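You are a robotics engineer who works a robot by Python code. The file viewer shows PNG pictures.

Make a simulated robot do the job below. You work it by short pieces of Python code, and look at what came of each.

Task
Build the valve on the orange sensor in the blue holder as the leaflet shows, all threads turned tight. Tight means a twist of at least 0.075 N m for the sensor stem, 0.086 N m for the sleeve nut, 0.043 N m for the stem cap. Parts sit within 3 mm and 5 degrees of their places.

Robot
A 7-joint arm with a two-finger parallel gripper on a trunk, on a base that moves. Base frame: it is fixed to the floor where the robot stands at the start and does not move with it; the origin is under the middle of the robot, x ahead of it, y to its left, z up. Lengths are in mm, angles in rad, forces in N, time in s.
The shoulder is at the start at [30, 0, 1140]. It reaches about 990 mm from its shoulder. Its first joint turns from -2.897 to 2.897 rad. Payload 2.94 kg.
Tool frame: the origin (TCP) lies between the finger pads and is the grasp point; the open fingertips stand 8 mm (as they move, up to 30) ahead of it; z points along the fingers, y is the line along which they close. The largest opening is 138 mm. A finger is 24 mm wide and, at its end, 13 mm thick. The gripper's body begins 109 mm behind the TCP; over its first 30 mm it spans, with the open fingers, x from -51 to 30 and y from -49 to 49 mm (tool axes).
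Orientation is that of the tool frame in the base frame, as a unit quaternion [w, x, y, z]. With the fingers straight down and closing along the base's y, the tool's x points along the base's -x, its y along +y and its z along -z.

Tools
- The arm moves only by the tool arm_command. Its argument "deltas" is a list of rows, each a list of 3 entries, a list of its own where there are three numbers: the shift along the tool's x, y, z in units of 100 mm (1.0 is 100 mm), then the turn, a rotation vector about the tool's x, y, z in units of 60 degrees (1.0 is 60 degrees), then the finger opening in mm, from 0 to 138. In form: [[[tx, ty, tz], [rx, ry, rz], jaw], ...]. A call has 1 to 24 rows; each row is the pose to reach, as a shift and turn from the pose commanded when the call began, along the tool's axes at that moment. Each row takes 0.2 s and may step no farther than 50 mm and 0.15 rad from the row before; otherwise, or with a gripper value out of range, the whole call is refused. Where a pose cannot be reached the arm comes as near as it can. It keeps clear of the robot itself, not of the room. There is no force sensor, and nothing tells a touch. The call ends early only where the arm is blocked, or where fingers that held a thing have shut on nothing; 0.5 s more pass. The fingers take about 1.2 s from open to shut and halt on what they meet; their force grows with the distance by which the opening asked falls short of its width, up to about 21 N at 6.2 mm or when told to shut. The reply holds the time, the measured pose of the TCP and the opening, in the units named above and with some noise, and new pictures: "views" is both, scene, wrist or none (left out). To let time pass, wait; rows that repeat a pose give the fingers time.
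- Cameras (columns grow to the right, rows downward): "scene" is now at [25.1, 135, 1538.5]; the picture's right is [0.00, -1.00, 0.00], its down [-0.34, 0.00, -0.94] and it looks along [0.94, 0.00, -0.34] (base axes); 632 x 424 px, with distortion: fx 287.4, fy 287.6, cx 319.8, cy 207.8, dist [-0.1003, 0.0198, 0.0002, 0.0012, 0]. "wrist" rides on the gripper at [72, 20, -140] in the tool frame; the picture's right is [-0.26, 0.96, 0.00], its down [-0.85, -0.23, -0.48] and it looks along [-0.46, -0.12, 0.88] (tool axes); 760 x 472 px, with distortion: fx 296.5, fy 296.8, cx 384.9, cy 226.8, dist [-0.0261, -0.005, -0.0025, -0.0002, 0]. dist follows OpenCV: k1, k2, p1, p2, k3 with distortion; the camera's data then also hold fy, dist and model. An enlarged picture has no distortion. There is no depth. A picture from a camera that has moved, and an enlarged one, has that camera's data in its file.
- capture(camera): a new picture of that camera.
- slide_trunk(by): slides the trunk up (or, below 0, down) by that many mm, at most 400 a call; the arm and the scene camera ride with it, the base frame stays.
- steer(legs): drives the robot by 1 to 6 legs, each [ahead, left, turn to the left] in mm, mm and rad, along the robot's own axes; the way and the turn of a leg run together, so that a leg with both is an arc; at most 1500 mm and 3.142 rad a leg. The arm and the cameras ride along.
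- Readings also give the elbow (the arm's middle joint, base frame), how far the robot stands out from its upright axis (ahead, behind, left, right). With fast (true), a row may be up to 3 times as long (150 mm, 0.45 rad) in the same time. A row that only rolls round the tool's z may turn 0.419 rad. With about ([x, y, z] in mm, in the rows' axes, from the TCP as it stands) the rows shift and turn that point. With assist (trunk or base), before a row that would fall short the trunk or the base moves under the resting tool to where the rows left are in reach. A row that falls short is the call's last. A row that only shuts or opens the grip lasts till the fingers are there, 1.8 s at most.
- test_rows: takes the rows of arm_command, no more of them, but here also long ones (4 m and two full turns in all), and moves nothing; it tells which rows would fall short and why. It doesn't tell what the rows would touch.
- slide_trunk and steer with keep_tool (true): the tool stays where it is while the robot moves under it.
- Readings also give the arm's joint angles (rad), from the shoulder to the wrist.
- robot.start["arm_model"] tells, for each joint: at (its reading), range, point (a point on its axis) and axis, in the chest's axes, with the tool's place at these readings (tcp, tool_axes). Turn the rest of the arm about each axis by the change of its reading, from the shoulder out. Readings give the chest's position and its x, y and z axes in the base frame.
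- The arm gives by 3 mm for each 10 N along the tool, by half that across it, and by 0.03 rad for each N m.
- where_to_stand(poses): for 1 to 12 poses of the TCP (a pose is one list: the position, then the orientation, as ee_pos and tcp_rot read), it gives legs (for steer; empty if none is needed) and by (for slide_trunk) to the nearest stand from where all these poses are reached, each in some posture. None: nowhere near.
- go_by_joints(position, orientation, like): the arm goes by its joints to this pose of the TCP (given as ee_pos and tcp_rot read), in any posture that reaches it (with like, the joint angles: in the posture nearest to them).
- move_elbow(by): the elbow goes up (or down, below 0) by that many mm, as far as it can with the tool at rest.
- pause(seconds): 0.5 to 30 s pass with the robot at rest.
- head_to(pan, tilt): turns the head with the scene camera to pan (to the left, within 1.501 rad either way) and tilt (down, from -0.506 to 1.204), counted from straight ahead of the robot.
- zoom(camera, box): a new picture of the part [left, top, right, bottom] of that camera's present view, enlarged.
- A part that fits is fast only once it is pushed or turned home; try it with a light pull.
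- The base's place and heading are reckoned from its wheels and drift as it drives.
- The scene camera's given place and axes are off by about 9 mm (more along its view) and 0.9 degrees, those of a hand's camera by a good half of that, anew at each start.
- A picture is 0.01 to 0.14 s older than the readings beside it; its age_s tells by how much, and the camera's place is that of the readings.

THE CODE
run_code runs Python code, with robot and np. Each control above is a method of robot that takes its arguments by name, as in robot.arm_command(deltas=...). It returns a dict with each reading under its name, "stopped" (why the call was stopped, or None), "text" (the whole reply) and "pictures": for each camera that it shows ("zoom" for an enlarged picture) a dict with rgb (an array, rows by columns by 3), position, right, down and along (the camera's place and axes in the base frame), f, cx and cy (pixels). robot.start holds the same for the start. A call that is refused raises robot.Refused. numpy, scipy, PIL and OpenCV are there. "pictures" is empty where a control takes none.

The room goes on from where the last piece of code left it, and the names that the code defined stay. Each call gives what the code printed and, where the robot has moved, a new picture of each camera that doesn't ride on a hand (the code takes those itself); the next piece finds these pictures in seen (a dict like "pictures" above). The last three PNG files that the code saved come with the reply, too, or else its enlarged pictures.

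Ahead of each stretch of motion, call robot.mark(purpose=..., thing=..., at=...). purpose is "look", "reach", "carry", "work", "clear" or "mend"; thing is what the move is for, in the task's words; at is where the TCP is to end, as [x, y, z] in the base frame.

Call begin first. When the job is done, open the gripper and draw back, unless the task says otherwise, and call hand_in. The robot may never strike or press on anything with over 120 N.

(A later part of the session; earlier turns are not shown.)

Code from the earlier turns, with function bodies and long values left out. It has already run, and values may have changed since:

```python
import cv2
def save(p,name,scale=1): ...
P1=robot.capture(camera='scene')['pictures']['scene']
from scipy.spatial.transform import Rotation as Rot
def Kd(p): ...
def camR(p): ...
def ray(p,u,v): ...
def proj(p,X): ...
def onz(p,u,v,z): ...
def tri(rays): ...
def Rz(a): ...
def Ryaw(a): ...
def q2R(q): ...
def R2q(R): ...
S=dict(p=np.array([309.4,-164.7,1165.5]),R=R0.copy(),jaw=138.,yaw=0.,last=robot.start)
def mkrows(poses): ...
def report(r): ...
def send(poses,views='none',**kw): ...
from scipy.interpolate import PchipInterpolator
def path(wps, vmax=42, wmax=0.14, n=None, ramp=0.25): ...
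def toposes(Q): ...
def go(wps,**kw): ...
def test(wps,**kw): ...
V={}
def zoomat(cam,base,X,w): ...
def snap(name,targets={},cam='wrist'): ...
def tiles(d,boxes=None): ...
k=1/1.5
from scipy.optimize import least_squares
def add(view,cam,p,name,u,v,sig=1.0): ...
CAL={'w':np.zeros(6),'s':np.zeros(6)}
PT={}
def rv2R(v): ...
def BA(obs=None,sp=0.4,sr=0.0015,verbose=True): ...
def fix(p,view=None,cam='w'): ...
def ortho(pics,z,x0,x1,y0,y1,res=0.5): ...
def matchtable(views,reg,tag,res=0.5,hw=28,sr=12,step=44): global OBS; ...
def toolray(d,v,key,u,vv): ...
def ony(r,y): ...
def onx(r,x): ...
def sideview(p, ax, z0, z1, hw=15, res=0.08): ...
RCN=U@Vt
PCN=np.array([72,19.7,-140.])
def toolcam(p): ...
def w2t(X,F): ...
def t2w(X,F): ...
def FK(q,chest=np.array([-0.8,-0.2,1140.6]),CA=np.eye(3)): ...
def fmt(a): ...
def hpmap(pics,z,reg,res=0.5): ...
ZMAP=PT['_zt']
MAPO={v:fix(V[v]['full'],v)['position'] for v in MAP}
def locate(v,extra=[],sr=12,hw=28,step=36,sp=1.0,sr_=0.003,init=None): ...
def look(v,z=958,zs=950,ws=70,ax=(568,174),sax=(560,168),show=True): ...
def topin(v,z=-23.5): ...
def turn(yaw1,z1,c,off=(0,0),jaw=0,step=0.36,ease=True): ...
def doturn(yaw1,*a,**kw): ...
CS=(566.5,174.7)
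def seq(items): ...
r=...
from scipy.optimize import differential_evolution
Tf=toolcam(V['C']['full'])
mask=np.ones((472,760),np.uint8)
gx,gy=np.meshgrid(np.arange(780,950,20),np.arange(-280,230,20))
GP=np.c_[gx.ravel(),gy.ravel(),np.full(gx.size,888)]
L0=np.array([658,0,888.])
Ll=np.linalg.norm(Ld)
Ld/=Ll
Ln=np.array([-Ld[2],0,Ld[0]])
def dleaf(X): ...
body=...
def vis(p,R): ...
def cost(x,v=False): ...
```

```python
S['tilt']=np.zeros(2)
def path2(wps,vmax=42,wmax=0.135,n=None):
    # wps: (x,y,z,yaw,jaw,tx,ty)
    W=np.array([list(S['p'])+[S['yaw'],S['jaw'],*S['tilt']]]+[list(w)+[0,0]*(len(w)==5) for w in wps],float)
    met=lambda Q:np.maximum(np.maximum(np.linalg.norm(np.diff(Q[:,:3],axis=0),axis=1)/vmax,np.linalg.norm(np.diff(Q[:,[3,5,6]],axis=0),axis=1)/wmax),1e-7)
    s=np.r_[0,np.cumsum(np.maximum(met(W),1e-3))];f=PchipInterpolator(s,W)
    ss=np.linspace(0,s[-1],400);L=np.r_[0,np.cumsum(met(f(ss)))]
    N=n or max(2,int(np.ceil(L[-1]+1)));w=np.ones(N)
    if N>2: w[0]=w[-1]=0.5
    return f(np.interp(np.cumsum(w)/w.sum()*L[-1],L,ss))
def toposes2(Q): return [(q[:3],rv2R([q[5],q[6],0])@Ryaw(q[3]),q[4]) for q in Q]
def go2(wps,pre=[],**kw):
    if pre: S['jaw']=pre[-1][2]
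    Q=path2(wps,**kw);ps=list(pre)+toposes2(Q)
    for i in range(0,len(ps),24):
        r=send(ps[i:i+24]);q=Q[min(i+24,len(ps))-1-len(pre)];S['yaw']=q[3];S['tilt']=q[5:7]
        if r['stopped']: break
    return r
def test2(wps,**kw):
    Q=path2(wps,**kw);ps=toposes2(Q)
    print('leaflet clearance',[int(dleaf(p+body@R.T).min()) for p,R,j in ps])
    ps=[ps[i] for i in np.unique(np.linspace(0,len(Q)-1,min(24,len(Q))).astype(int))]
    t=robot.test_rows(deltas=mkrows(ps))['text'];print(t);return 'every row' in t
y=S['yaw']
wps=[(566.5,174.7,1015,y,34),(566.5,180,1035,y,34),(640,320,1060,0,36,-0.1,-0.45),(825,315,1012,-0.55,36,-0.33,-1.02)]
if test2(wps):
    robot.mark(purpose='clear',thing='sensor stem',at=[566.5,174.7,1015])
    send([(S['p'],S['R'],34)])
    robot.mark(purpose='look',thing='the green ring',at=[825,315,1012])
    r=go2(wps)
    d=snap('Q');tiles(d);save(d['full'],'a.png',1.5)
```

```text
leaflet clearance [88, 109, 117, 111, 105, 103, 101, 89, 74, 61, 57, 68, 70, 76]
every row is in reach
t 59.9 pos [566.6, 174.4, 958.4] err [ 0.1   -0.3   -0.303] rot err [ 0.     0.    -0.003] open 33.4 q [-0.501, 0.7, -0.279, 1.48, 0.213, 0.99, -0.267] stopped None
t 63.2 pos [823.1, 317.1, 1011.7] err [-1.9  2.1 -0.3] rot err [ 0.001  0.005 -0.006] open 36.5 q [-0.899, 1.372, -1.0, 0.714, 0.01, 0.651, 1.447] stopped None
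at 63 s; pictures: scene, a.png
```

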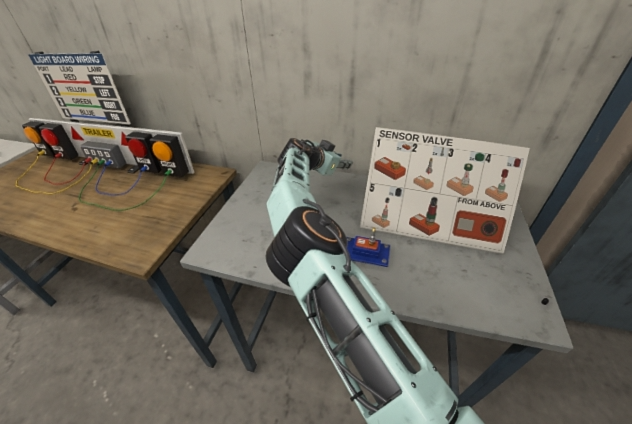

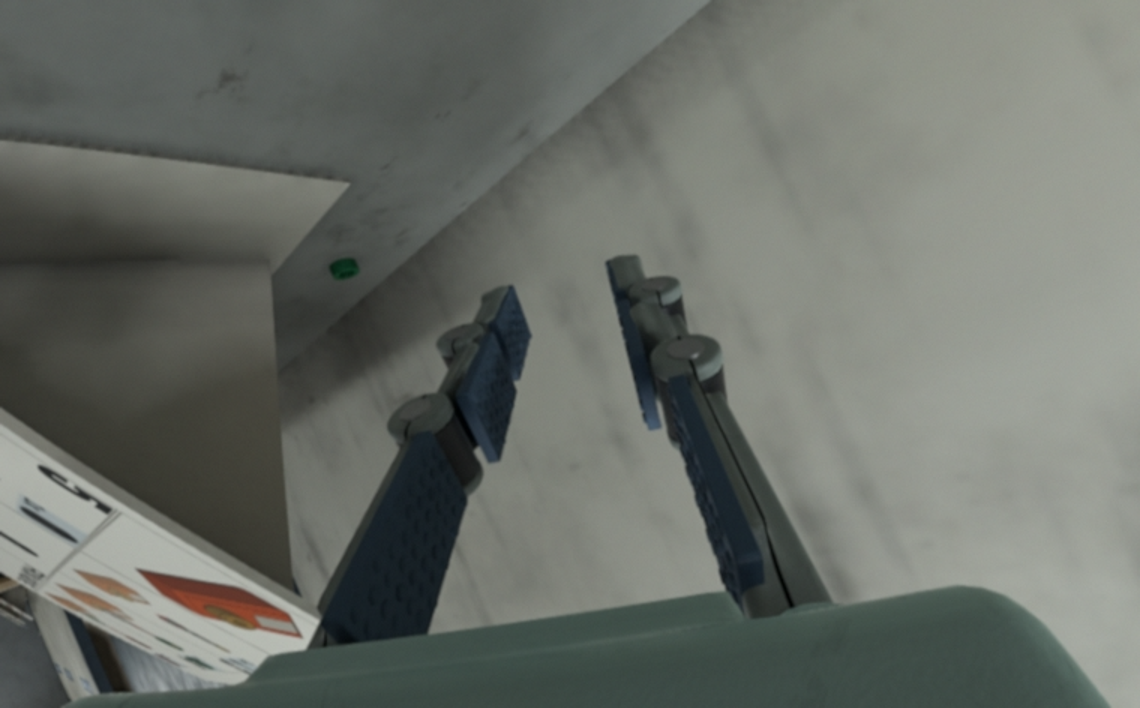

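```python
Q=V['Q'];Fq=fix(Q['full'])
print('ring',onz(Fq,344*k,268*k,888))
for n,u,v,z in [('base corner',350,183,886),('base edge',0,140,886),('base back',272,272,886),('prop foot',268,261,886),('prop foot2',10,265,886),('table back1',712,0,883.5),('tb2',450,222,883.5),('tb3',281,372,883.5)]: print(n,onz(Fq,u*k,v*k,z))
Q['r']=robot.zoom(camera='wrist',box=[165,138,295,218])['pictures']['zoom'];save(Q['r'],'a.png',1.5)
Q['r2']=robot.zoom(camera='wrist',box=[0,150,400,472])['pictures']['zoom'];save(np.clip(Q['r2']['rgb']*1.6,0,255).astype(np.uint8),'b.png',1.5)
# wall: the seam seen from two places
print('seam',tri([ray(fix(V['B']['full'],'B'),115*k,527*k),ray(fix(P1,'P1','s'),190,256)]))
def vplane(p,u,v):
    o,w=ray(p,u,v);return o[:2],w[:2]/np.linalg.norm(w[:2])
for a in [(115,527),(5,642)]:
  for b in [(190,256),(157,60)]:
    o1,w1=vplane(fix(V['B']['full'],'B'),a[0]*k,a[1]*k);o2,w2=vplane(fix(P1,'P1','s'),*b);t=np.linalg.solve(np.c_[w1,-w2],o2-o1);print(o1+t[0]*w1)
print(S['last']['text'])
```

```text
ring [888.219 125.176 888.   ]
base corner [843.621 219.657 886.   ]
base edge [721.635 221.001 886.   ]
base back [841.811 119.987 886.   ]
prop foot [833.93  135.133 886.   ]
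prop foot2 [727.435 139.33  886.   ]
table back1 [945.11  401.869 883.5  ]
tb2 [944.798 185.522 883.5  ]
tb3 [ 949.623 -145.394  883.5  ]
seam (array([1000.299,  702.007,  854.79 ]), [np.float64(1.380379401335492), np.float64(1.3803794013355912)])
[997.957 700.248]
[952.375 649.877]
[994.976 698.537]
[949.808 648.471]
time_s: 63.2
ee_pos: [823.1, 317.1, 1011.7]
tcp_rot: [0.508, 0.236, 0.828, -0.021]
opening: 36.5
joint angles: [-0.899, 1.372, -1.0, 0.714, 0.01, 0.651, 1.447]
elbow: [272.2, 261.6, 1193.0]
joints allow a turn about the tool's z of: [1.745, -4.887]
trunk travel left (down, up): [-360.0, 93.0]
robot x, y, heading: [4.0, 1.1, 0.005]
stands out: [866.0, 283.0, 447.0, 283.0]
chest position: [-0.8, -0.6, 1140.7]
chest axes: [[1.0, 0.0, 0.0001], [0.0, 1.0, 0.0001], [-0.0001, -0.0001, 1.0]]
head pan, tilt: [0.25, 0.702]
at 63 s; pictures: a.png, b.png
```

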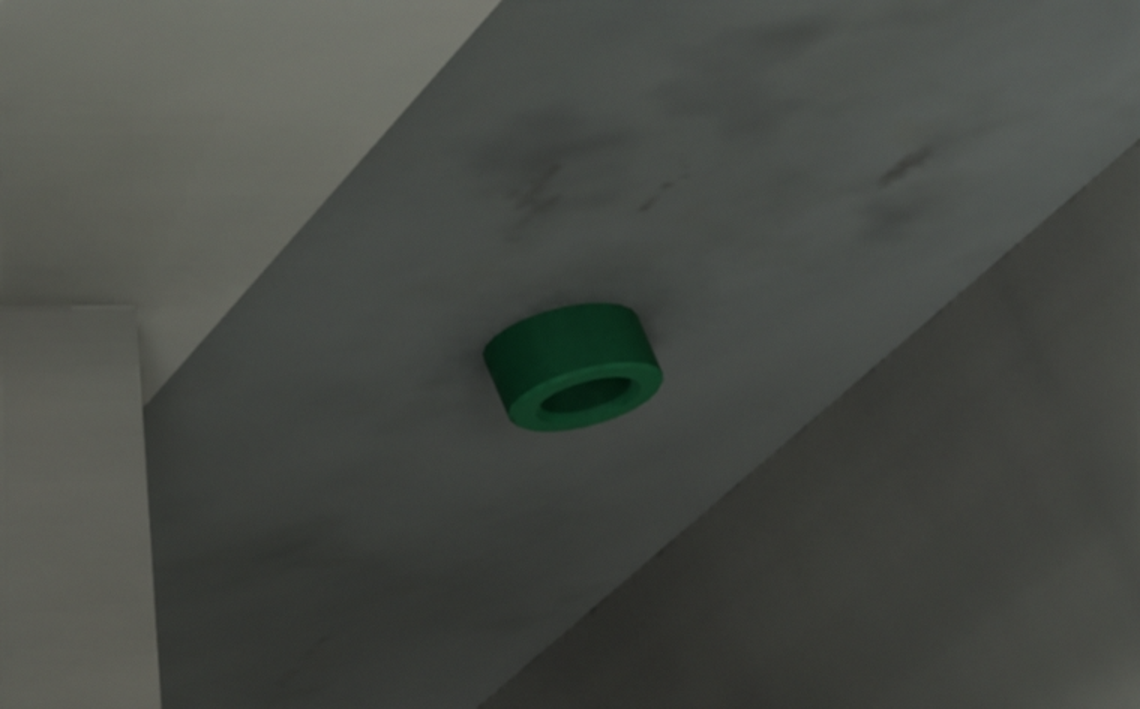

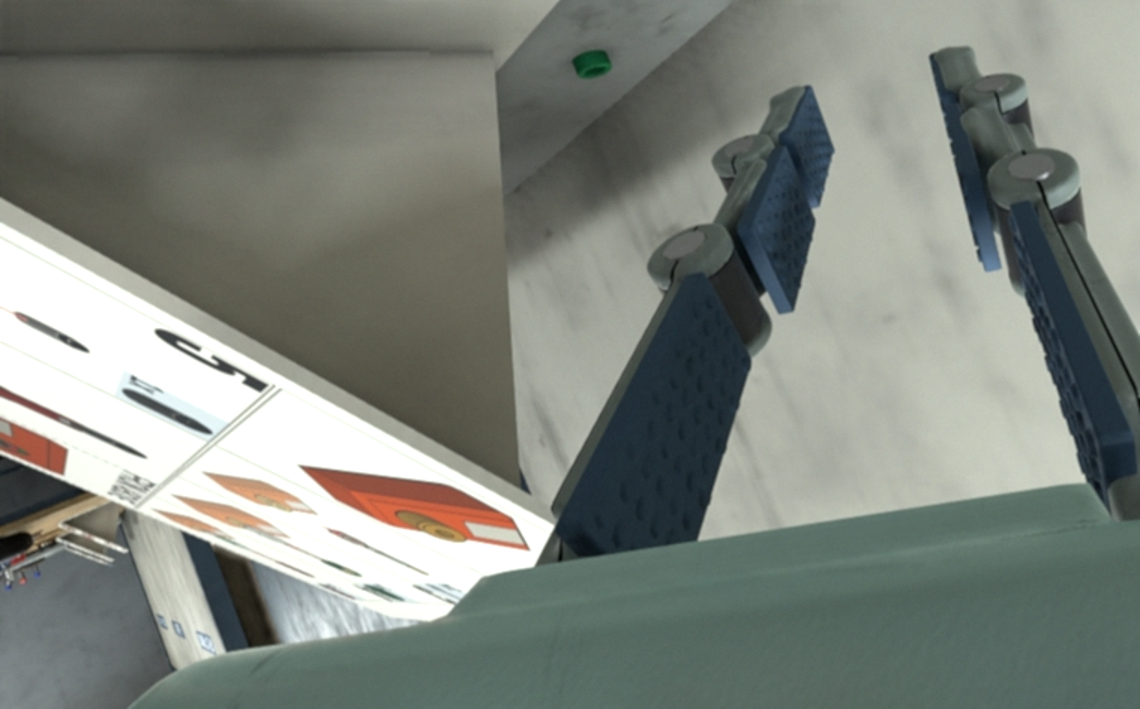

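```python
save(np.vstack([np.hstack([V[a]['full']['rgb'],V[b]['full']['rgb']]) for a,b in ['FK','CB']]),'a.png')
z=robot.zoom(camera='scene',box=[150,230,440,424])['pictures']['zoom'];save(np.clip(z['rgb']*1.5,0,255).astype(np.uint8),'b.png',1.5);Zleg=z
def Rgr(th,ph,top=True):
    zt=-np.array([-np.sin(th)*np.sin(ph),np.sin(th)*np.cos(ph),np.cos(th)]);up=np.array([0,0,1.])-zt*zt[2];up/=np.linalg.norm(up)
    x=up if top else -up
    return np.c_[x,np.cross(zt,x),zt]
for th,ph in [(35,0),(40,15),(45,20),(50,25)]:
  for top in (True,False):
    R=Rgr(np.radians(th),np.radians(ph),top);p=np.array([888,125,892])-22*R[:,2]
    print(th,ph,top,p-272*R[:,2],robot.where_to_stand(poses=[[*map(float,p),*map(float,R2q(R))]])['text'])
```

```text
35 0 True [ 888.     293.631 1132.831] legs: [[375.0, 75.0, 0.0]]
by: -200.0
35 0 False [ 888.     293.631 1132.831] legs: [[375.0, 75.0, 0.0]]
by: -200.0
40 15 True [ 839.088  307.54  1117.217] legs: [[300.0, 150.0, 0.0]]
by: -200.0
40 15 False [ 839.088  307.54  1117.217] legs: [[300.0, 150.0, 0.0]]
by: -200.0
45 20 True [ 816.898  320.352 1099.889] legs: [[225.0, 225.0, 0.0]]
by: 0.0
45 20 False [ 816.898  320.352 1099.889] legs: [[225.0, 225.0, 0.0]]
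by: 0.0
50 25 True [ 792.819  329.116 1080.98 ] legs: [[225.0, 150.0, 0.0]]
by: 0.0
50 25 False [ 792.819  329.116 1080.98 ] legs: [[225.0, 150.0, 0.0]]
by: 0.0
at 63 s; pictures: scene, a.png, b.png
```

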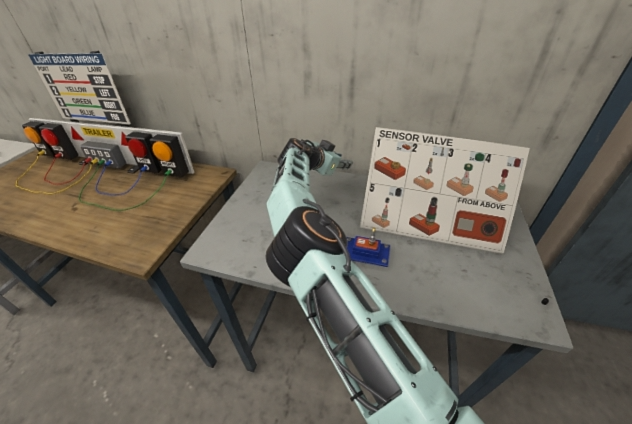

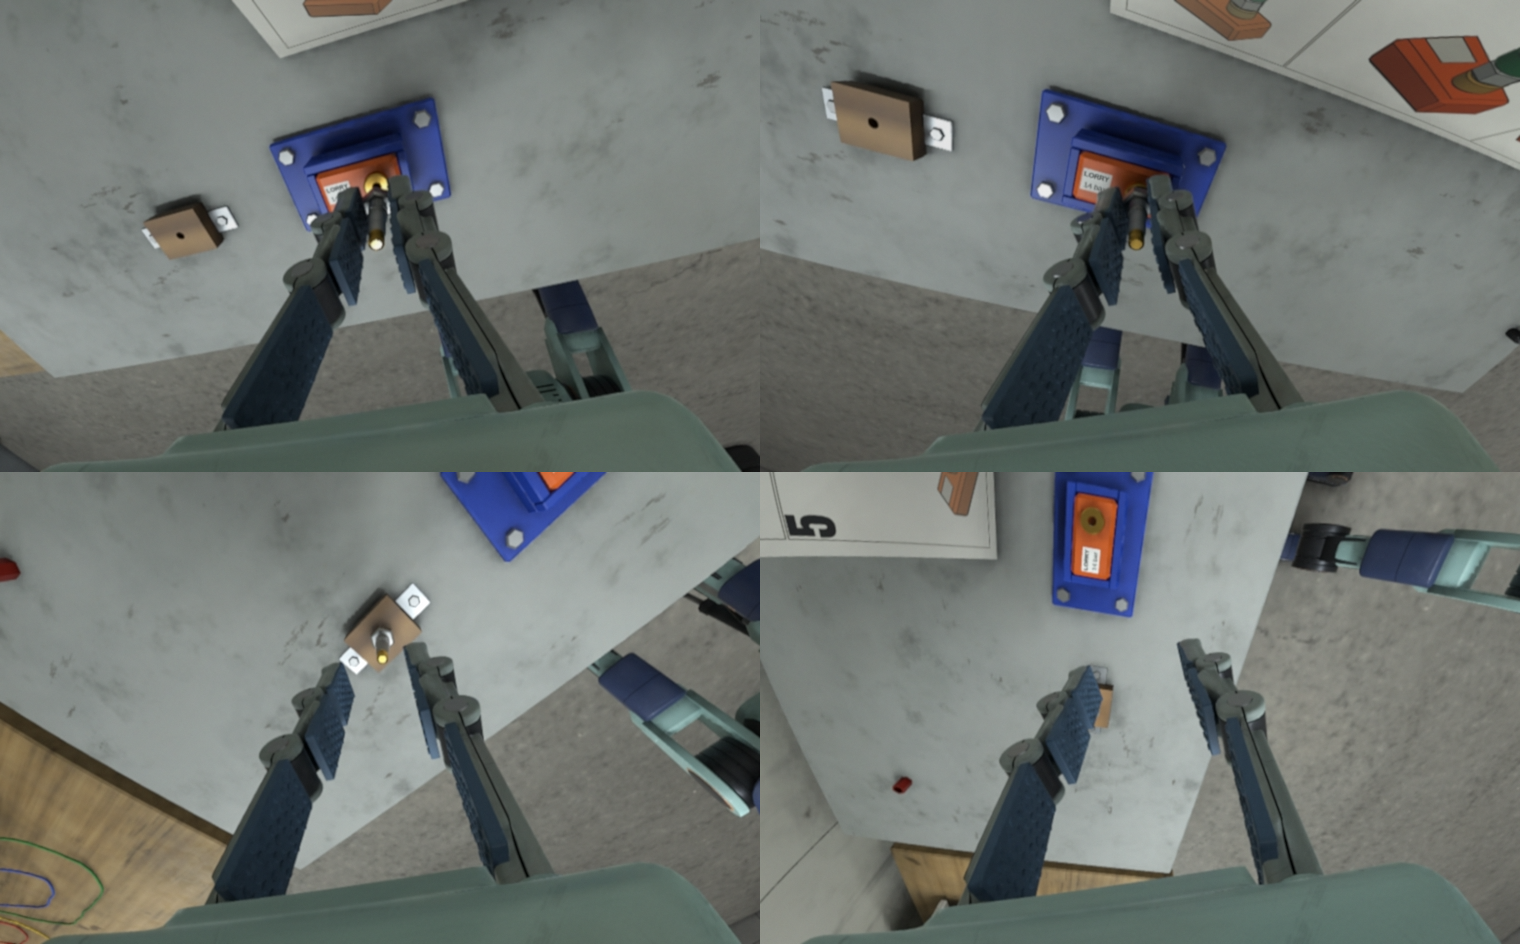

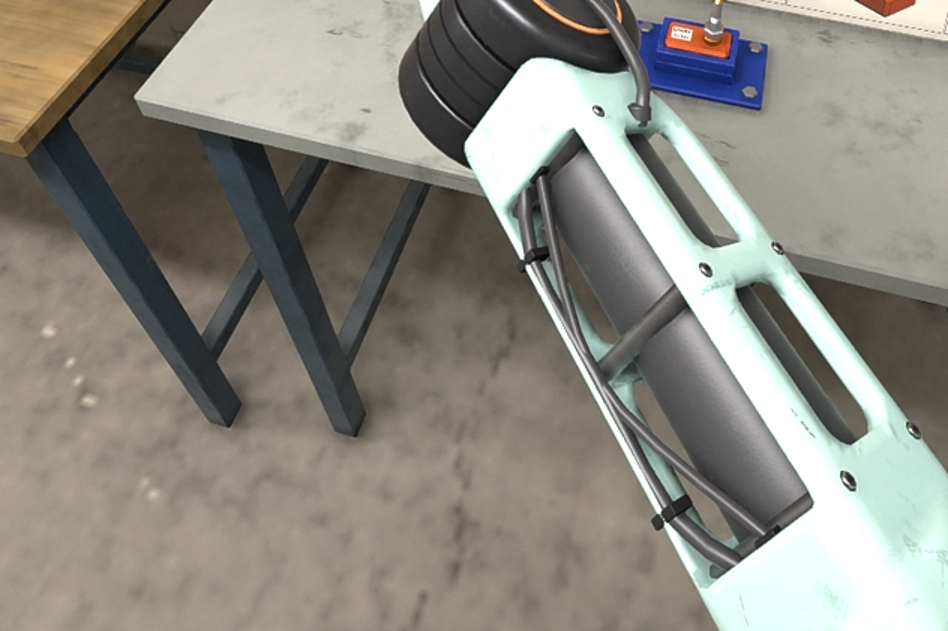

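```python
robot.mark(purpose='look',thing='the room between the robot and the table',at=[825,315,1012])
r=robot.head_to(pan=-0.2,tilt=1.15);print(r['head pan, tilt'],r['stopped'])
P4=r['pictures']['scene'];save(P4,'a.png',2)
Fl=fix(Zleg,None,'s');print('leg',onz(Fl,357*k,436*k,0),onz(Fl,335*k,432*k,0))
for q4 in (0.04,0.2,0.3,0.4,0.5,0.7):
    p,R=FK([0,1,0,q4,0,1,0]);print(q4,np.linalg.norm(p-272*R[:,2]-[29.2,0,1140.6]))
```

```text
[-0.199, 1.15] None
leg [434.244 628.349   0.   ] [430.475 665.487   0.   ]
0.04 711.1719448443799
0.2 713.2346323997125
0.3 712.2071120156552
0.4 709.3997959661772
0.5 704.8197052724524
0.7 690.3914246341703
at 64 s; pictures: scene, a.png
```

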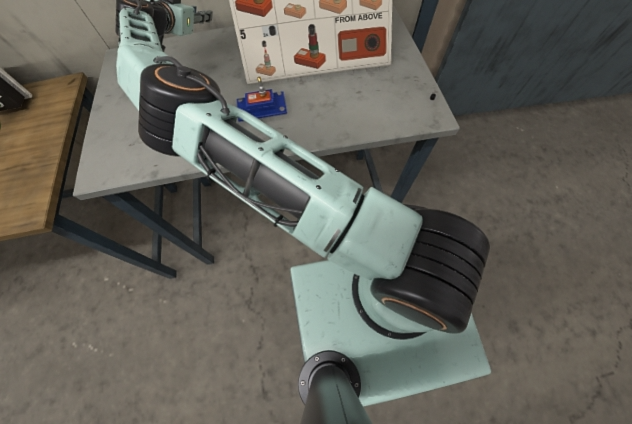

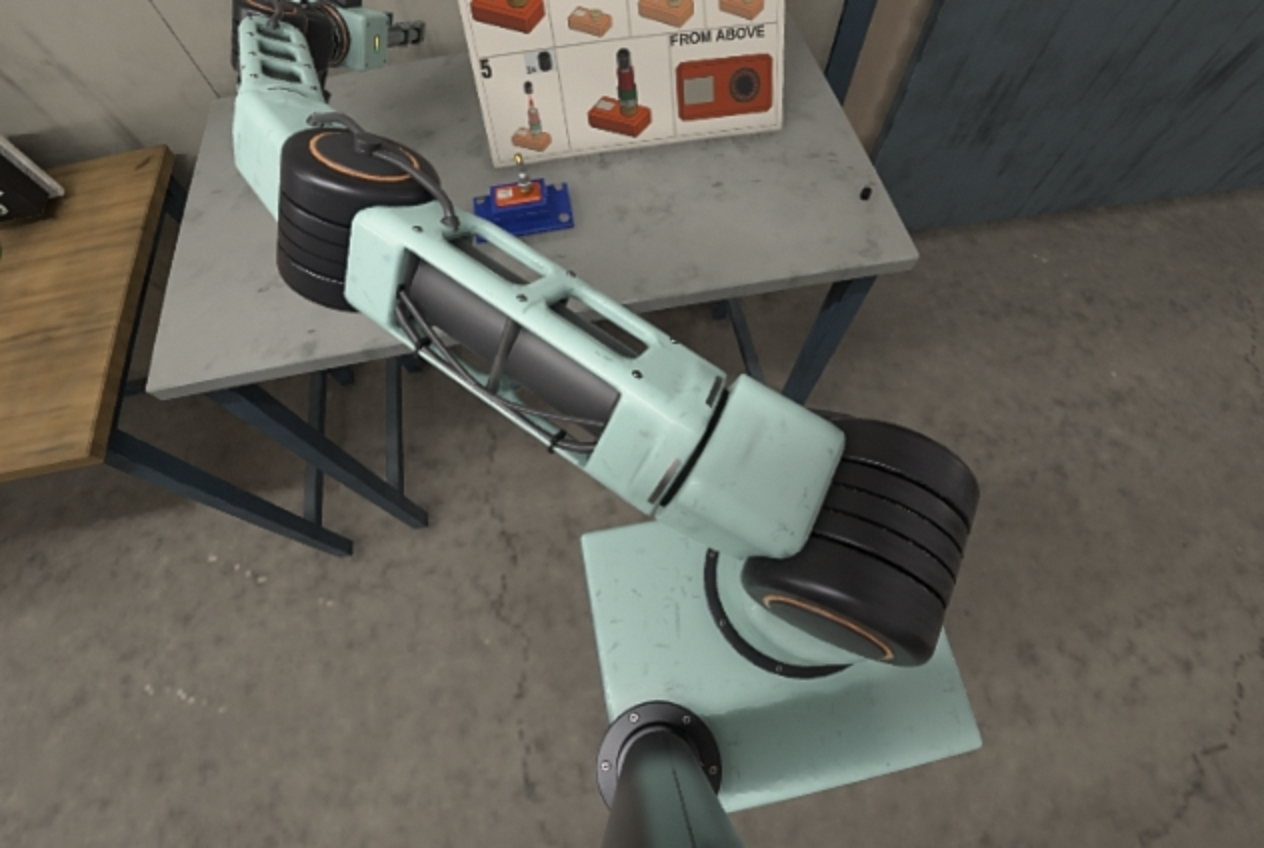

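```python
F4=fix(P4,None,'s');print(F4['position'])
for z in (960,1000): print([onz(F4,u/2,v/2,z) for u,v in [(581,536),(982,746),(727,812)]])
print([onz(F4,581/2,536/2,z) for z in (870,400,0)])
# gusset's back edge, on the plane y=137
for u,v in [(269,262),(281,420),(293,590)]: print(ony(ray(Fq,u*k,v*k),137))
Fr=fix(Q['r'])
b=onz(Fr,558*k,337*k,883.6);print('ring bottom',b)
o,w=ray(Fr,586*k,397*k);t=np.linalg.norm(b[:2]-o[:2])/np.linalg.norm(w[:2]);print('top',o+t*w)
print('dia',np.linalg.norm(onz(Fr,508*k,418*k,893)-onz(Fr,663*k,376*k,893)))
```

```text
[  -8.621  130.676 1463.333]
[array([109.03 , 166.106, 960.   ]), array([-123.854, -120.23 ,  960.   ]), array([-123.606,   90.854,  960.   ])]
[array([  99.68,  163.29, 1000.  ]), array([-114.696, -100.29 , 1000.   ]), array([-114.468,   94.019, 1000.   ])]
[array([130.067, 172.441, 870.   ]), array([239.926, 205.524, 400.   ]), array([333.423, 233.68 ,   0.   ])]
[833.256 137.    887.658]
[806.146 137.    982.087]
[ 780.918  137.    1063.779]
ring bottom [889.129 123.439 883.6  ]
top [889.289 123.554 892.14 ]
dia 18.455225959885738
at 64 s; pictures: none, as the robot has not moved
```

```python
robot.mark(purpose='reach',thing='green ring',at=[886,138,911])
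r=robot.steer(legs=[[170,300,0]],keep_tool=True);print(r['text']);S['last']=r
d=snap('R');tiles(d);save(d['full'],'a.png',1.5)
```

```text
time_s: 72.2
ee_pos: [823.2, 321.3, 1010.9]
tcp_rot: [0.508, 0.232, 0.829, -0.019]
opening: 36.5
joint angles: [-1.121, 0.944, -1.134, 2.119, -0.147, -0.363, 1.319]
elbow: [356.8, 561.0, 1340.7]
trunk travel left (down, up): [-361.0, 92.0]
robot x, y, heading: [168.6, 301.2, 0.0]
stands out: [696.0, 283.0, 333.0, 283.0]
chest position: [169.0, 302.2, 1141.8]
chest axes: [[1.0, 0.0039, -0.0001], [-0.0039, 1.0, -0.0001], [0.0001, 0.0001, 1.0]]
head pan, tilt: [-0.199, 1.15]
at 72 s; pictures: scene, a.png
```

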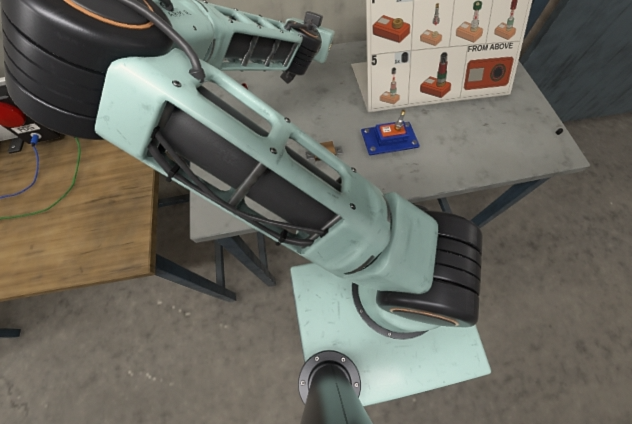

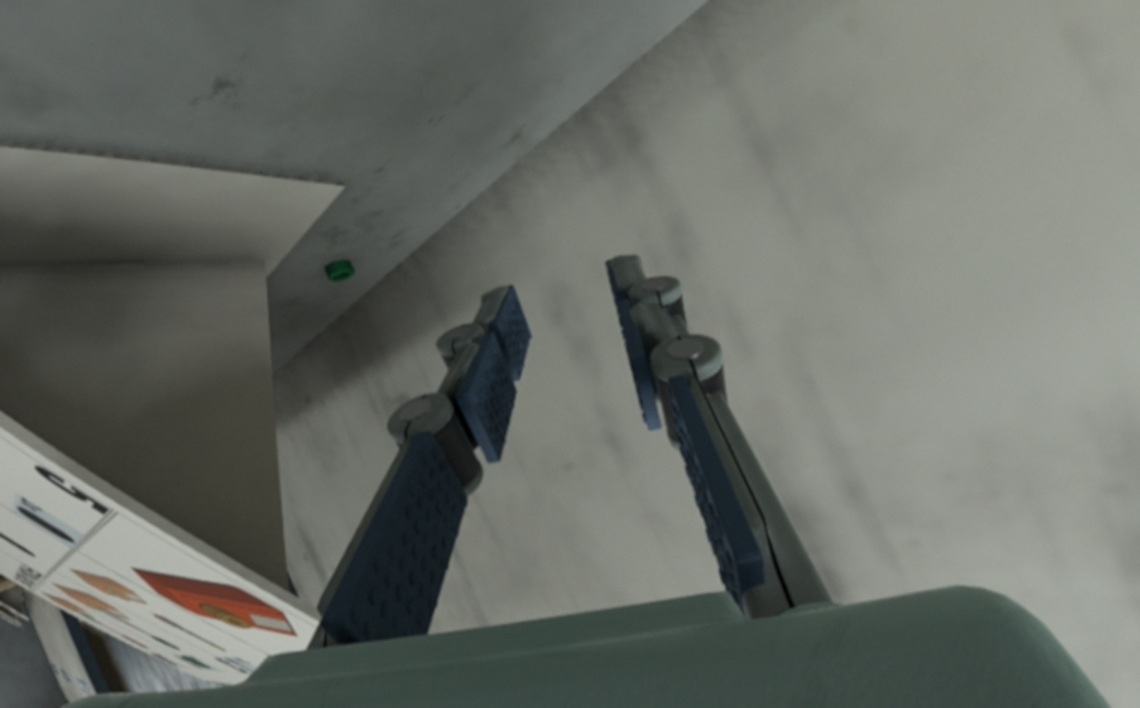

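```python
def estpose(d,r):
    f=d['full'];Rc=camR(f)@RCN.T;pc=f['position']-Rc@PCN
    pf,Rf=FK(r['joint angles'],np.array(r['chest position']),np.array(r['chest axes']).T)
    return (pc+np.array(r['ee_pos'])+pf+[0.8,0.4,0])/3,Rot.from_matrix([Rc,q2R(r['tcp_rot']),Rf]).mean().as_matrix()
pe,Re=estpose(V['R'],r);print(pe,pe-S['p'],Rot.from_matrix(Re@S['R'].T).as_rotvec())
Fq2=fix(V['R']['full']);print('ring',onz(Fq2,339.5*k,270*k,888),'corner',onz(Fq2,345*k,186*k,886))
sc=snap('Rs',{'s':((560,170,940),80)},cam='scene');save(sc['s'],'c.png',1.5)
print(proj(fix(sc['s'],None,'s'),[PT[n] for n in('bFL','bFR','bBL','bBR')])*1.5)
CH=np.array(r['chest position']);CA=np.array(r['chest axes']).T
def ik(q,p,R):
    q=np.array(q,float)
    for _ in range(40):
        p0,R0_=FK(q,CH,CA);e=np.r_[(p-p0)/300,Rot.from_matrix(R@R0_.T).as_rotvec()]
        if np.linalg.norm(e)<1e-4:break
        J=np.zeros((6,7))
        for i in range(7):
            dq=q.copy();dq[i]+=1e-5;p1,R1=FK(dq,CH,CA);J[:,i]=np.r_[(p1-p0)/300,Rot.from_matrix(R1@R0_.T).as_rotvec()]/1e-5
        q+=0.6*J.T@np.linalg.solve(J@J.T+1e-4*np.eye(6),e)
    return q
def tiltv(th,ph): return list(-np.radians(th)*np.array([np.cos(np.radians(ph)),np.sin(np.radians(ph))]))
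TH,PH=38,12;YR=np.radians(90+PH);TV=tiltv(TH,PH);RR=rv2R([*TV,0])@Ryaw(YR);print(RR-Rgr(np.radians(TH),np.radians(PH)))
ring=np.array([889,124,888.]);pg=ring-RR@[-8,0,22];print('grasp',pg,pg-272*RR[:,2])
wps=[(870,290,1000,0.9,34,-0.6,-0.35),(876,240,990,YR,34,*TV),(*(pg-25*RR[:,2]+[0,0,25]),YR,34,*TV),(*pg,YR,34,*TV)]
test2(wps)
q=r['joint angles']
for p,R,j in toposes2(path2(wps)):
    q=ik(q,p,R);Bd=p+body@R.T;print(p.round(),q.round(2),int(Bd[:,0].max()),int(dleaf((p-272*R[:,2])[None])[0]))
```

```text
[ 823.202  321.94  1010.891] [-1.798  6.94  -1.109] [0.001 0.006 0.004]
ring [890.323 125.176 888.   ] corner [845.519 220.075 886.   ]
[[239.717 605.475]
 [714.641 526.883]
 [174.261 399.237]
 [633.705 326.787]]
[[-0. -0.  0.]
 [ 0.  0. -0.]
 [ 0. -0.  0.]]
grasp [887.495 131.082 910.262] [ 852.678  294.883 1124.6  ]
leaflet clearance [77, 80, 84, 86, 87, 87, 85, 83, 82, 82, 83, 86, 85, 77, 69, 62, 60, 53, 42, 26, 22, 15, 33, 45]
every row is in reach
[ 828.  315. 1012.] [-1.1   0.94 -1.13  2.09 -0.2  -0.32  1.29] 870 249
[ 833.  315. 1011.] [-1.07  0.91 -1.1   2.03 -0.31 -0.2   1.23] 874 249
[ 838.  314. 1010.] [-1.03  0.86 -1.05  1.96 -0.41 -0.07  1.16] 877 248
[ 842.  313. 1009.] [-0.96  0.82 -0.97  1.89 -0.51  0.05  1.07] 880 247
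[ 847.  311. 1008.] [-0.87  0.77 -0.85  1.83 -0.59  0.18  0.96] 881 246
[ 851.  309. 1008.] [-0.78  0.74 -0.74  1.76 -0.63  0.3   0.82] 881 244
[ 855.  307. 1007.] [-0.69  0.73 -0.63  1.69 -0.64  0.41  0.66] 880 242
[ 858.  305. 1006.] [-0.62  0.73 -0.53  1.62 -0.64  0.51  0.49] 887 240
[ 861.  302. 1004.] [-0.55  0.74 -0.46  1.56 -0.64  0.6   0.33] 893 238
[ 864.  299. 1003.] [-0.5   0.76 -0.39  1.49 -0.63  0.69  0.16] 899 236
[ 867.  296. 1002.] [-0.45  0.78 -0.34  1.43 -0.63  0.77 -0.  ] 905 235
[ 869.  293. 1001.] [-0.41  0.8  -0.29  1.37 -0.63  0.84 -0.16] 909 233
[ 870.  290. 1000.] [-0.38  0.83 -0.25  1.31 -0.63  0.9  -0.32] 913 232
[871. 286. 999.] [-0.35  0.85 -0.21  1.26 -0.63  0.96 -0.47] 915 230
[872. 283. 998.] [-0.32  0.87 -0.18  1.21 -0.63  1.01 -0.62] 916 229
[872. 279. 997.] [-0.29  0.89 -0.14  1.17 -0.64  1.06 -0.77] 917 227
[873. 275. 997.] [-0.27  0.91 -0.12  1.13 -0.65  1.11 -0.93] 917 225
[873. 269. 996.] [-0.24  0.93 -0.09  1.08 -0.66  1.15 -1.08] 916 221
[874. 260. 994.] [-0.21  0.95 -0.06  1.04 -0.67  1.19 -1.23] 916 214
[877. 234. 989.] [-0.17  0.97 -0.05  1.02 -0.68  1.19 -1.36] 919 190
[880. 195. 978.] [-0.11  0.98 -0.06  1.04 -0.68  1.13 -1.39] 922 150
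[883. 157. 963.] [-0.06  1.   -0.06  1.04 -0.69  1.08 -1.42] 925 112
[886. 135. 930.] [-0.03  1.06 -0.07  1.02 -0.7   1.02 -1.42] 929 89
[887. 131. 910.] [-0.02  1.1  -0.08  1.01 -0.7   1.   -1.4 ] 930 90
at 72 s; pictures: scene, c.png
```

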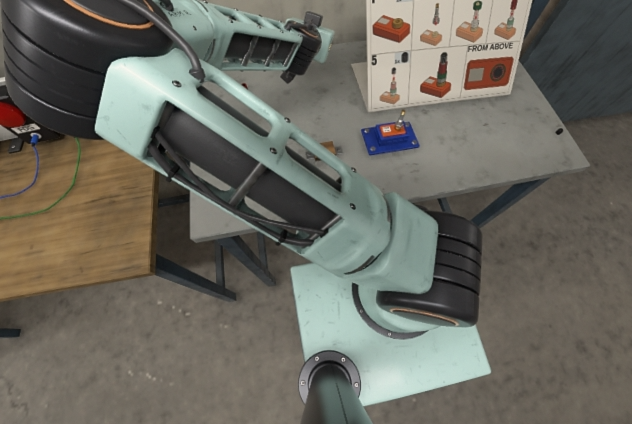

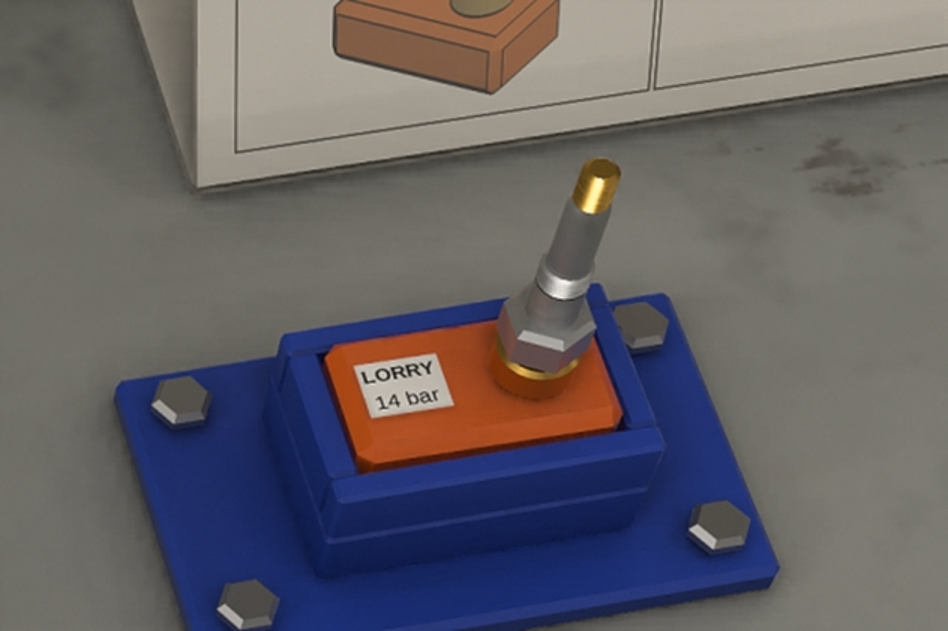

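```python
S['p']=pe.copy();S['R']=Re.copy()
body=np.vstack([body,[[105,50,-140],[105,50,-175],[60,55,-175]]])
TH,PH=38,3;YR=np.radians(90+PH);TV=tiltv(TH,PH);RR=rv2R([*TV,0])@Ryaw(YR)
ring=np.array([890.5,124,888.]);pg=ring-RR@[-8,0,22];print('grasp',pg,pg-272*RR[:,2])
wps=[(870,295,985,0.9,34,-0.6,-0.3),(884,240,955,YR,34,*TV),(*(pg+[-1,20,24]),YR,34,*TV)]
if test2(wps+[(*pg,YR,34,*TV)]):
    r=go2(wps,n=24)
    d=snap('S',{'s':(ring,130),'f':(ring+[0,10,15],240)});tiles(d);save(d['full'],'a.png',1.5);save(d['f'],'b.png',1.5);save(d['s'],'c.png',1.5)
    pe,Re=estpose(d,r);print(pe-S['p'],Rot.from_matrix(Re@S['R'].T).as_rotvec())
```

```text
grasp [890.121 131.231 910.262] [ 881.357  298.461 1124.6  ]
leaflet clearance [83, 86, 89, 90, 92, 93, 90, 88, 87, 88, 91, 95, 86, 77, 71, 67, 57, 44, 31, 24, 31, 41]
every row is in reach
t 77.5 pos [888.9, 151.5, 934.3] err [-0.221  0.269  0.038] rot err [ 0.     0.002 -0.004] open 33.5 q [-0.054, 1.176, -0.087, 0.78, -0.621, 1.239, -1.372] stopped None
[0.072 0.874 0.534] [-0.     0.003 -0.003]
at 77 s; pictures: scene, a.png, b.png, c.png
```

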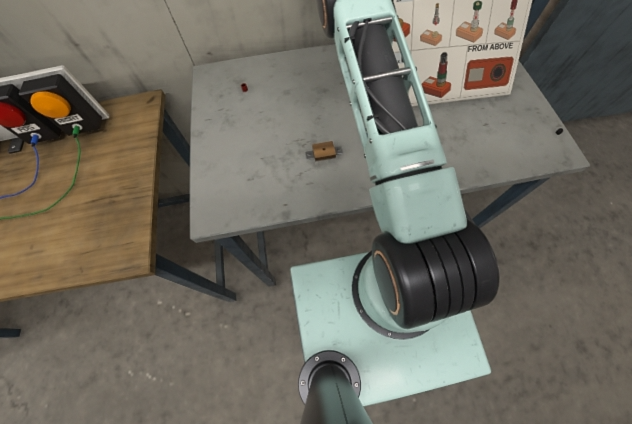

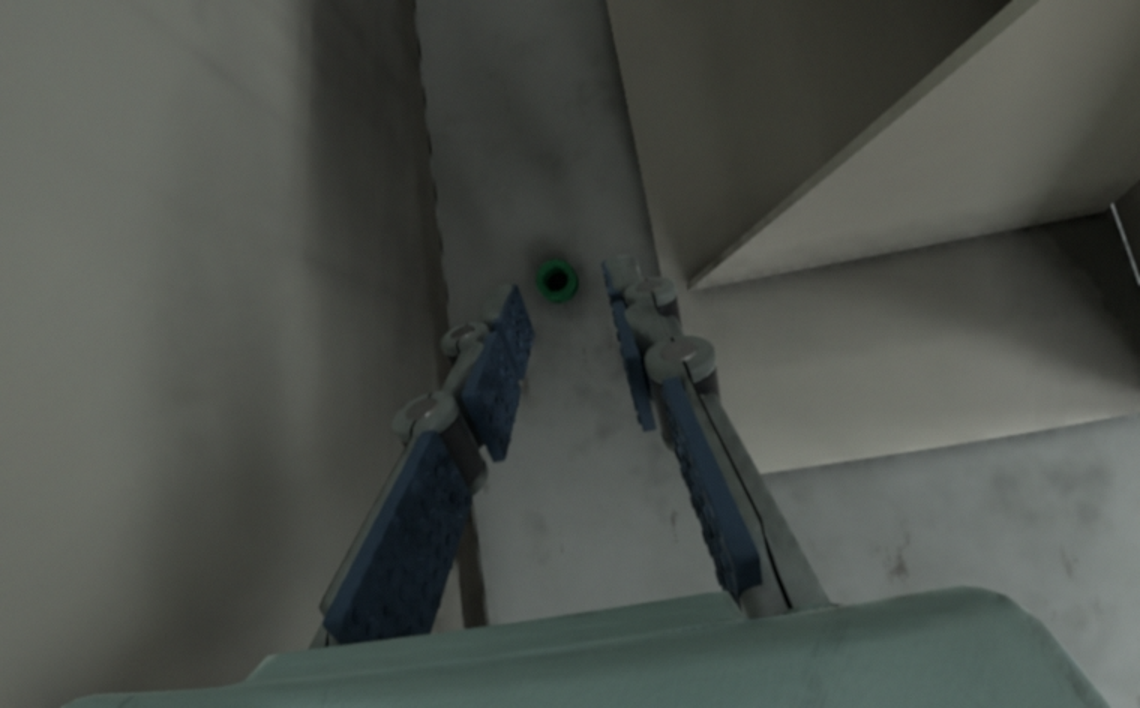

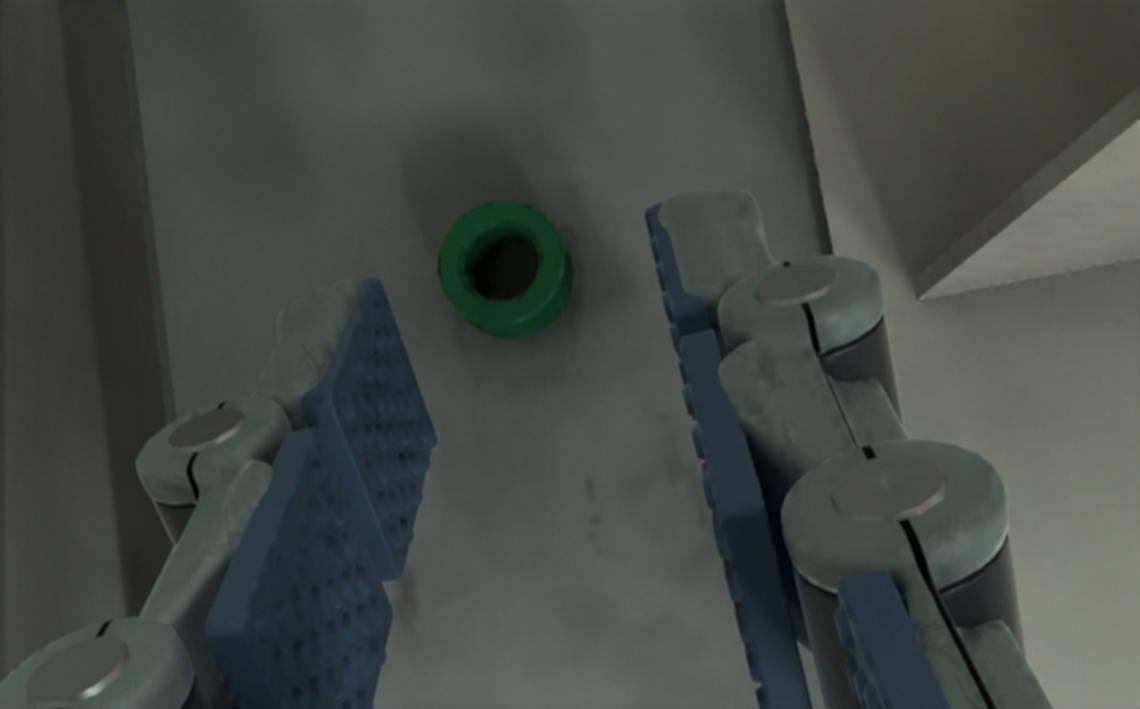

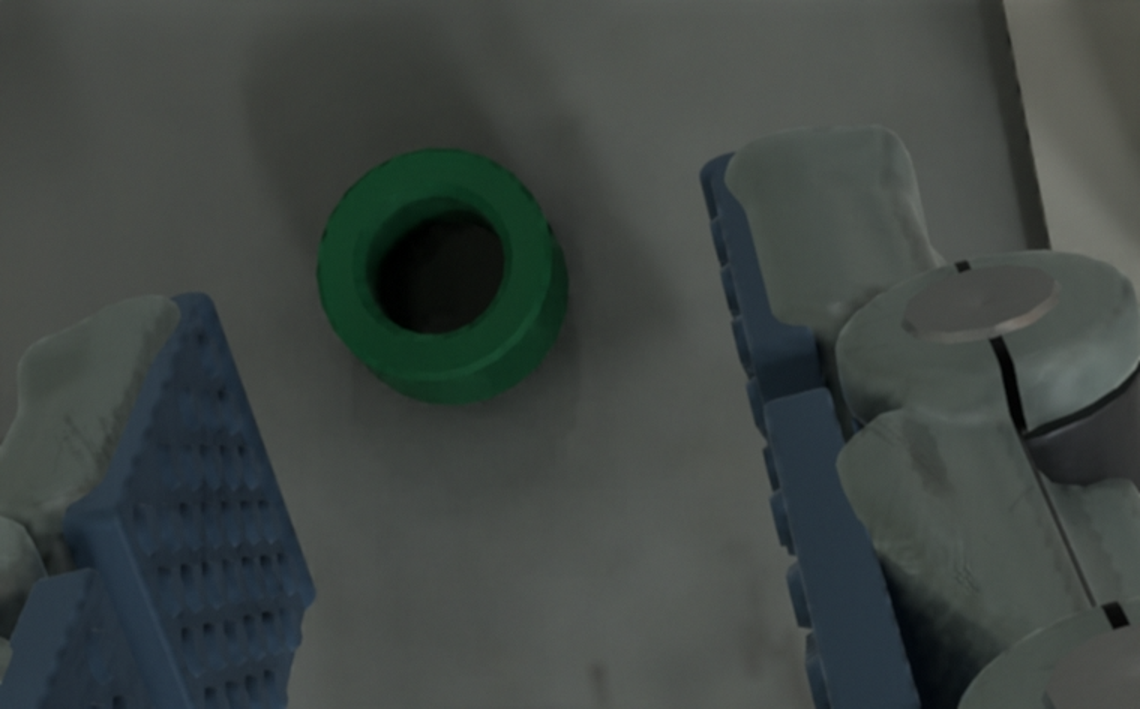

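```python
Sv=V['S']
def posed(p,pos,R):
    T=toolcam(p);q=dict(p);q['position']=pos+R@T['position'];q['right'],q['down'],q['along']=(R@camR(T)).T;return q
T=toolcam(Sv['s'])
for z in (24,25,26): print(z,onz(T,208*k,293*k,z),onz(T,317*k,598*k,z),onz(T,699*k,170*k,z))
Fs_=posed(Sv['s'],pe,Re)
def fitcirc(F,pts,z):
    X=np.array([onz(F,u*k,v*k,z)[:2] for u,v in pts]);s=np.linalg.lstsq(np.c_[2*X,np.ones(len(X))],(X**2).sum(1),rcond=None)[0];return s[:2],2*np.sqrt(s[2]+s[:2]@s[:2])
def greenmask(p):
    a=p['rgb'].astype(float);return ((a[...,1]-a[...,0])/(a[...,1]+a[...,0]+8)>0.2).astype(np.uint8)
def fitcyl(F,m,x0,free=(0,1,2,3),z0=883.6,ch=0.5,N=72,sel=None):
    c=max(cv2.findContours(m,cv2.RETR_EXTERNAL,cv2.CHAIN_APPROX_NONE)[0],key=cv2.contourArea)[:,0].astype(float)[::3]
    if sel: c=c[sel(c)]
    x=np.array(x0,float);free=list(free)
    def f(y):
        x[free]=y;a=np.arange(N)*2*np.pi/N+(x[4] if len(x)>4 else 0)
        P=np.vstack([np.c_[x[0]+r*np.cos(a),x[1]+r*np.sin(a),np.full(N,z)] for r,z in [(x[2]-ch,z0),(x[2],z0+ch),(x[2],z0+x[3]-ch),(x[2]-ch,z0+x[3])]])
        from scipy.spatial import ConvexHull
        Eq=ConvexHull(proj(F,P)).equations;return (c@Eq[:,:2].T+Eq[:,2]).max(1)+0.5
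    s=least_squares(f,x[free],loss='soft_l1');r=f(s.x);return x,np.std(r)
print('S',fitcyl(Fs_,greenmask(Sv['s']),[892,124,9.3,8.6]))
print('Q',fitcyl(fix(Q['r']),greenmask(Q['r']),[889,123.5,9.3,8.6]))
print('hole',fitcirc(Fs_,[(366,268),(437,198),(504,265),(435,334)],891.5))
for t in V['R']['tiles']:
    m=greenmask(t)
    if m.sum()>500:
        yy,xx=np.nonzero(m);print(m.sum(),tri([ray(fix(t),np.median(xx),np.median(yy)),ray(Fs_,443*k,276*k)]))
print(fix(V['R']['full'])['position'],posed(V['R']['full'],np.array([823.2,321.94,1010.9]),V['R']['meas'][1])['position'])
```

```text
24 [ 11.482 -17.168  24.   ] [-12.534 -17.286  24.   ] [11.083 16.593 24.   ]
25 [ 11.139 -17.412  25.   ] [-13.024 -17.53   25.   ] [10.738 16.557 25.   ]
26 [ 10.796 -17.655  26.   ] [-13.514 -17.774  26.   ] [10.393 16.521 26.   ]
S (array([897.067, 120.448,   9.37 ,   9.644]), np.float64(0.3808091878612446))
Q (array([889.207, 123.843,   9.182,   9.036]), np.float64(0.3796146031710853))
hole (array([897.122, 120.329]), np.float64(11.08131265289561))
1637 (array([896.758, 118.159, 884.218]), [np.float64(1.280786878597177), np.float64(1.280786878597198)])
685 (array([ 878.669,  259.024, 1165.365]), [np.float64(55.2292080933894), np.float64(55.22920809338932)])
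[ 691.281  403.389 1025.039] [ 691.134  403.74  1025.261]
at 77 s; pictures: none, as the robot has not moved
```

```python
DZ=4.3
CAL['w']=CAL['w'].copy();CAL['w'][:3]+=RCN.T@[0,0,DZ]
for n in list(PT):
    if not n.startswith('_'): PT[n]=PT[n]-[0,0,DZ]
PT['_zt']-=DZ;ZMAP-=DZ
for v in MAPO: MAPO[v]=MAPO[v]-[0,0,DZ]
ZT=879.3
Fs_=posed(Sv['s'],pe,Re);xr=fitcyl(Fs_,greenmask(Sv['s']),[892,124,9.3,8.6],z0=ZT)[0];print('S',xr)
print('Q',fitcyl(fix(Q['r']),greenmask(Q['r']),[889,123.5,9.3,8.6],z0=ZT))
t=V['R']['tiles'][3];print('R',fitcyl(fix(t),greenmask(t),[889,123.5,9.3,8.6],z0=ZT))
back=np.array([-np.sin(np.radians(PH)),np.cos(np.radians(PH)),0])
corner=np.array([xr[0],xr[1],ZT+1.0])+1.5*back
pg=corner-Re@[-12.6,-0.3,28.9];cg=pg-(pe-S['p'])*0.7;print(pg,cg)
r=go2([(*(cg+[0,6,10]),YR,32,*TV),(*(cg+[0,0,2.0]),YR,29,*TV)],vmax=14)
ring=np.array([xr[0],xr[1],884])
d=snap('T',{'s':(ring,150),'f':(ring+[0,10,15],260)});tiles(d);save(d['f'],'b.png',1.5);save(np.clip(d['s']['rgb']*1.7,0,255).astype(np.uint8),'c.png',1.5)
pe,Re=estpose(d,r);print(pe-S['p'],Rot.from_matrix(Re@S['R'].T).as_rotvec())
```

```text
S [897.331 117.518   9.413   9.683]
Q (array([895.923, 118.296,   9.327,   9.172]), np.float64(0.37697142000937994))
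R (array([897.607, 118.646,   9.241,   8.925]), np.float64(0.28407863544405587))
[896.643 126.864 910.83 ] [896.593 126.252 910.456]
t 78.7 pos [896.7, 127.7, 914.5] err [0.107 1.448 2.044] rot err [ 0.     0.002 -0.004] open 28.8 q [-0.014, 1.243, -0.089, 0.707, -0.62, 1.223, -1.401] stopped None
[-0.097  0.816  1.506] [-0.     0.002 -0.004]
at 79 s; pictures: scene, b.png, c.png
```

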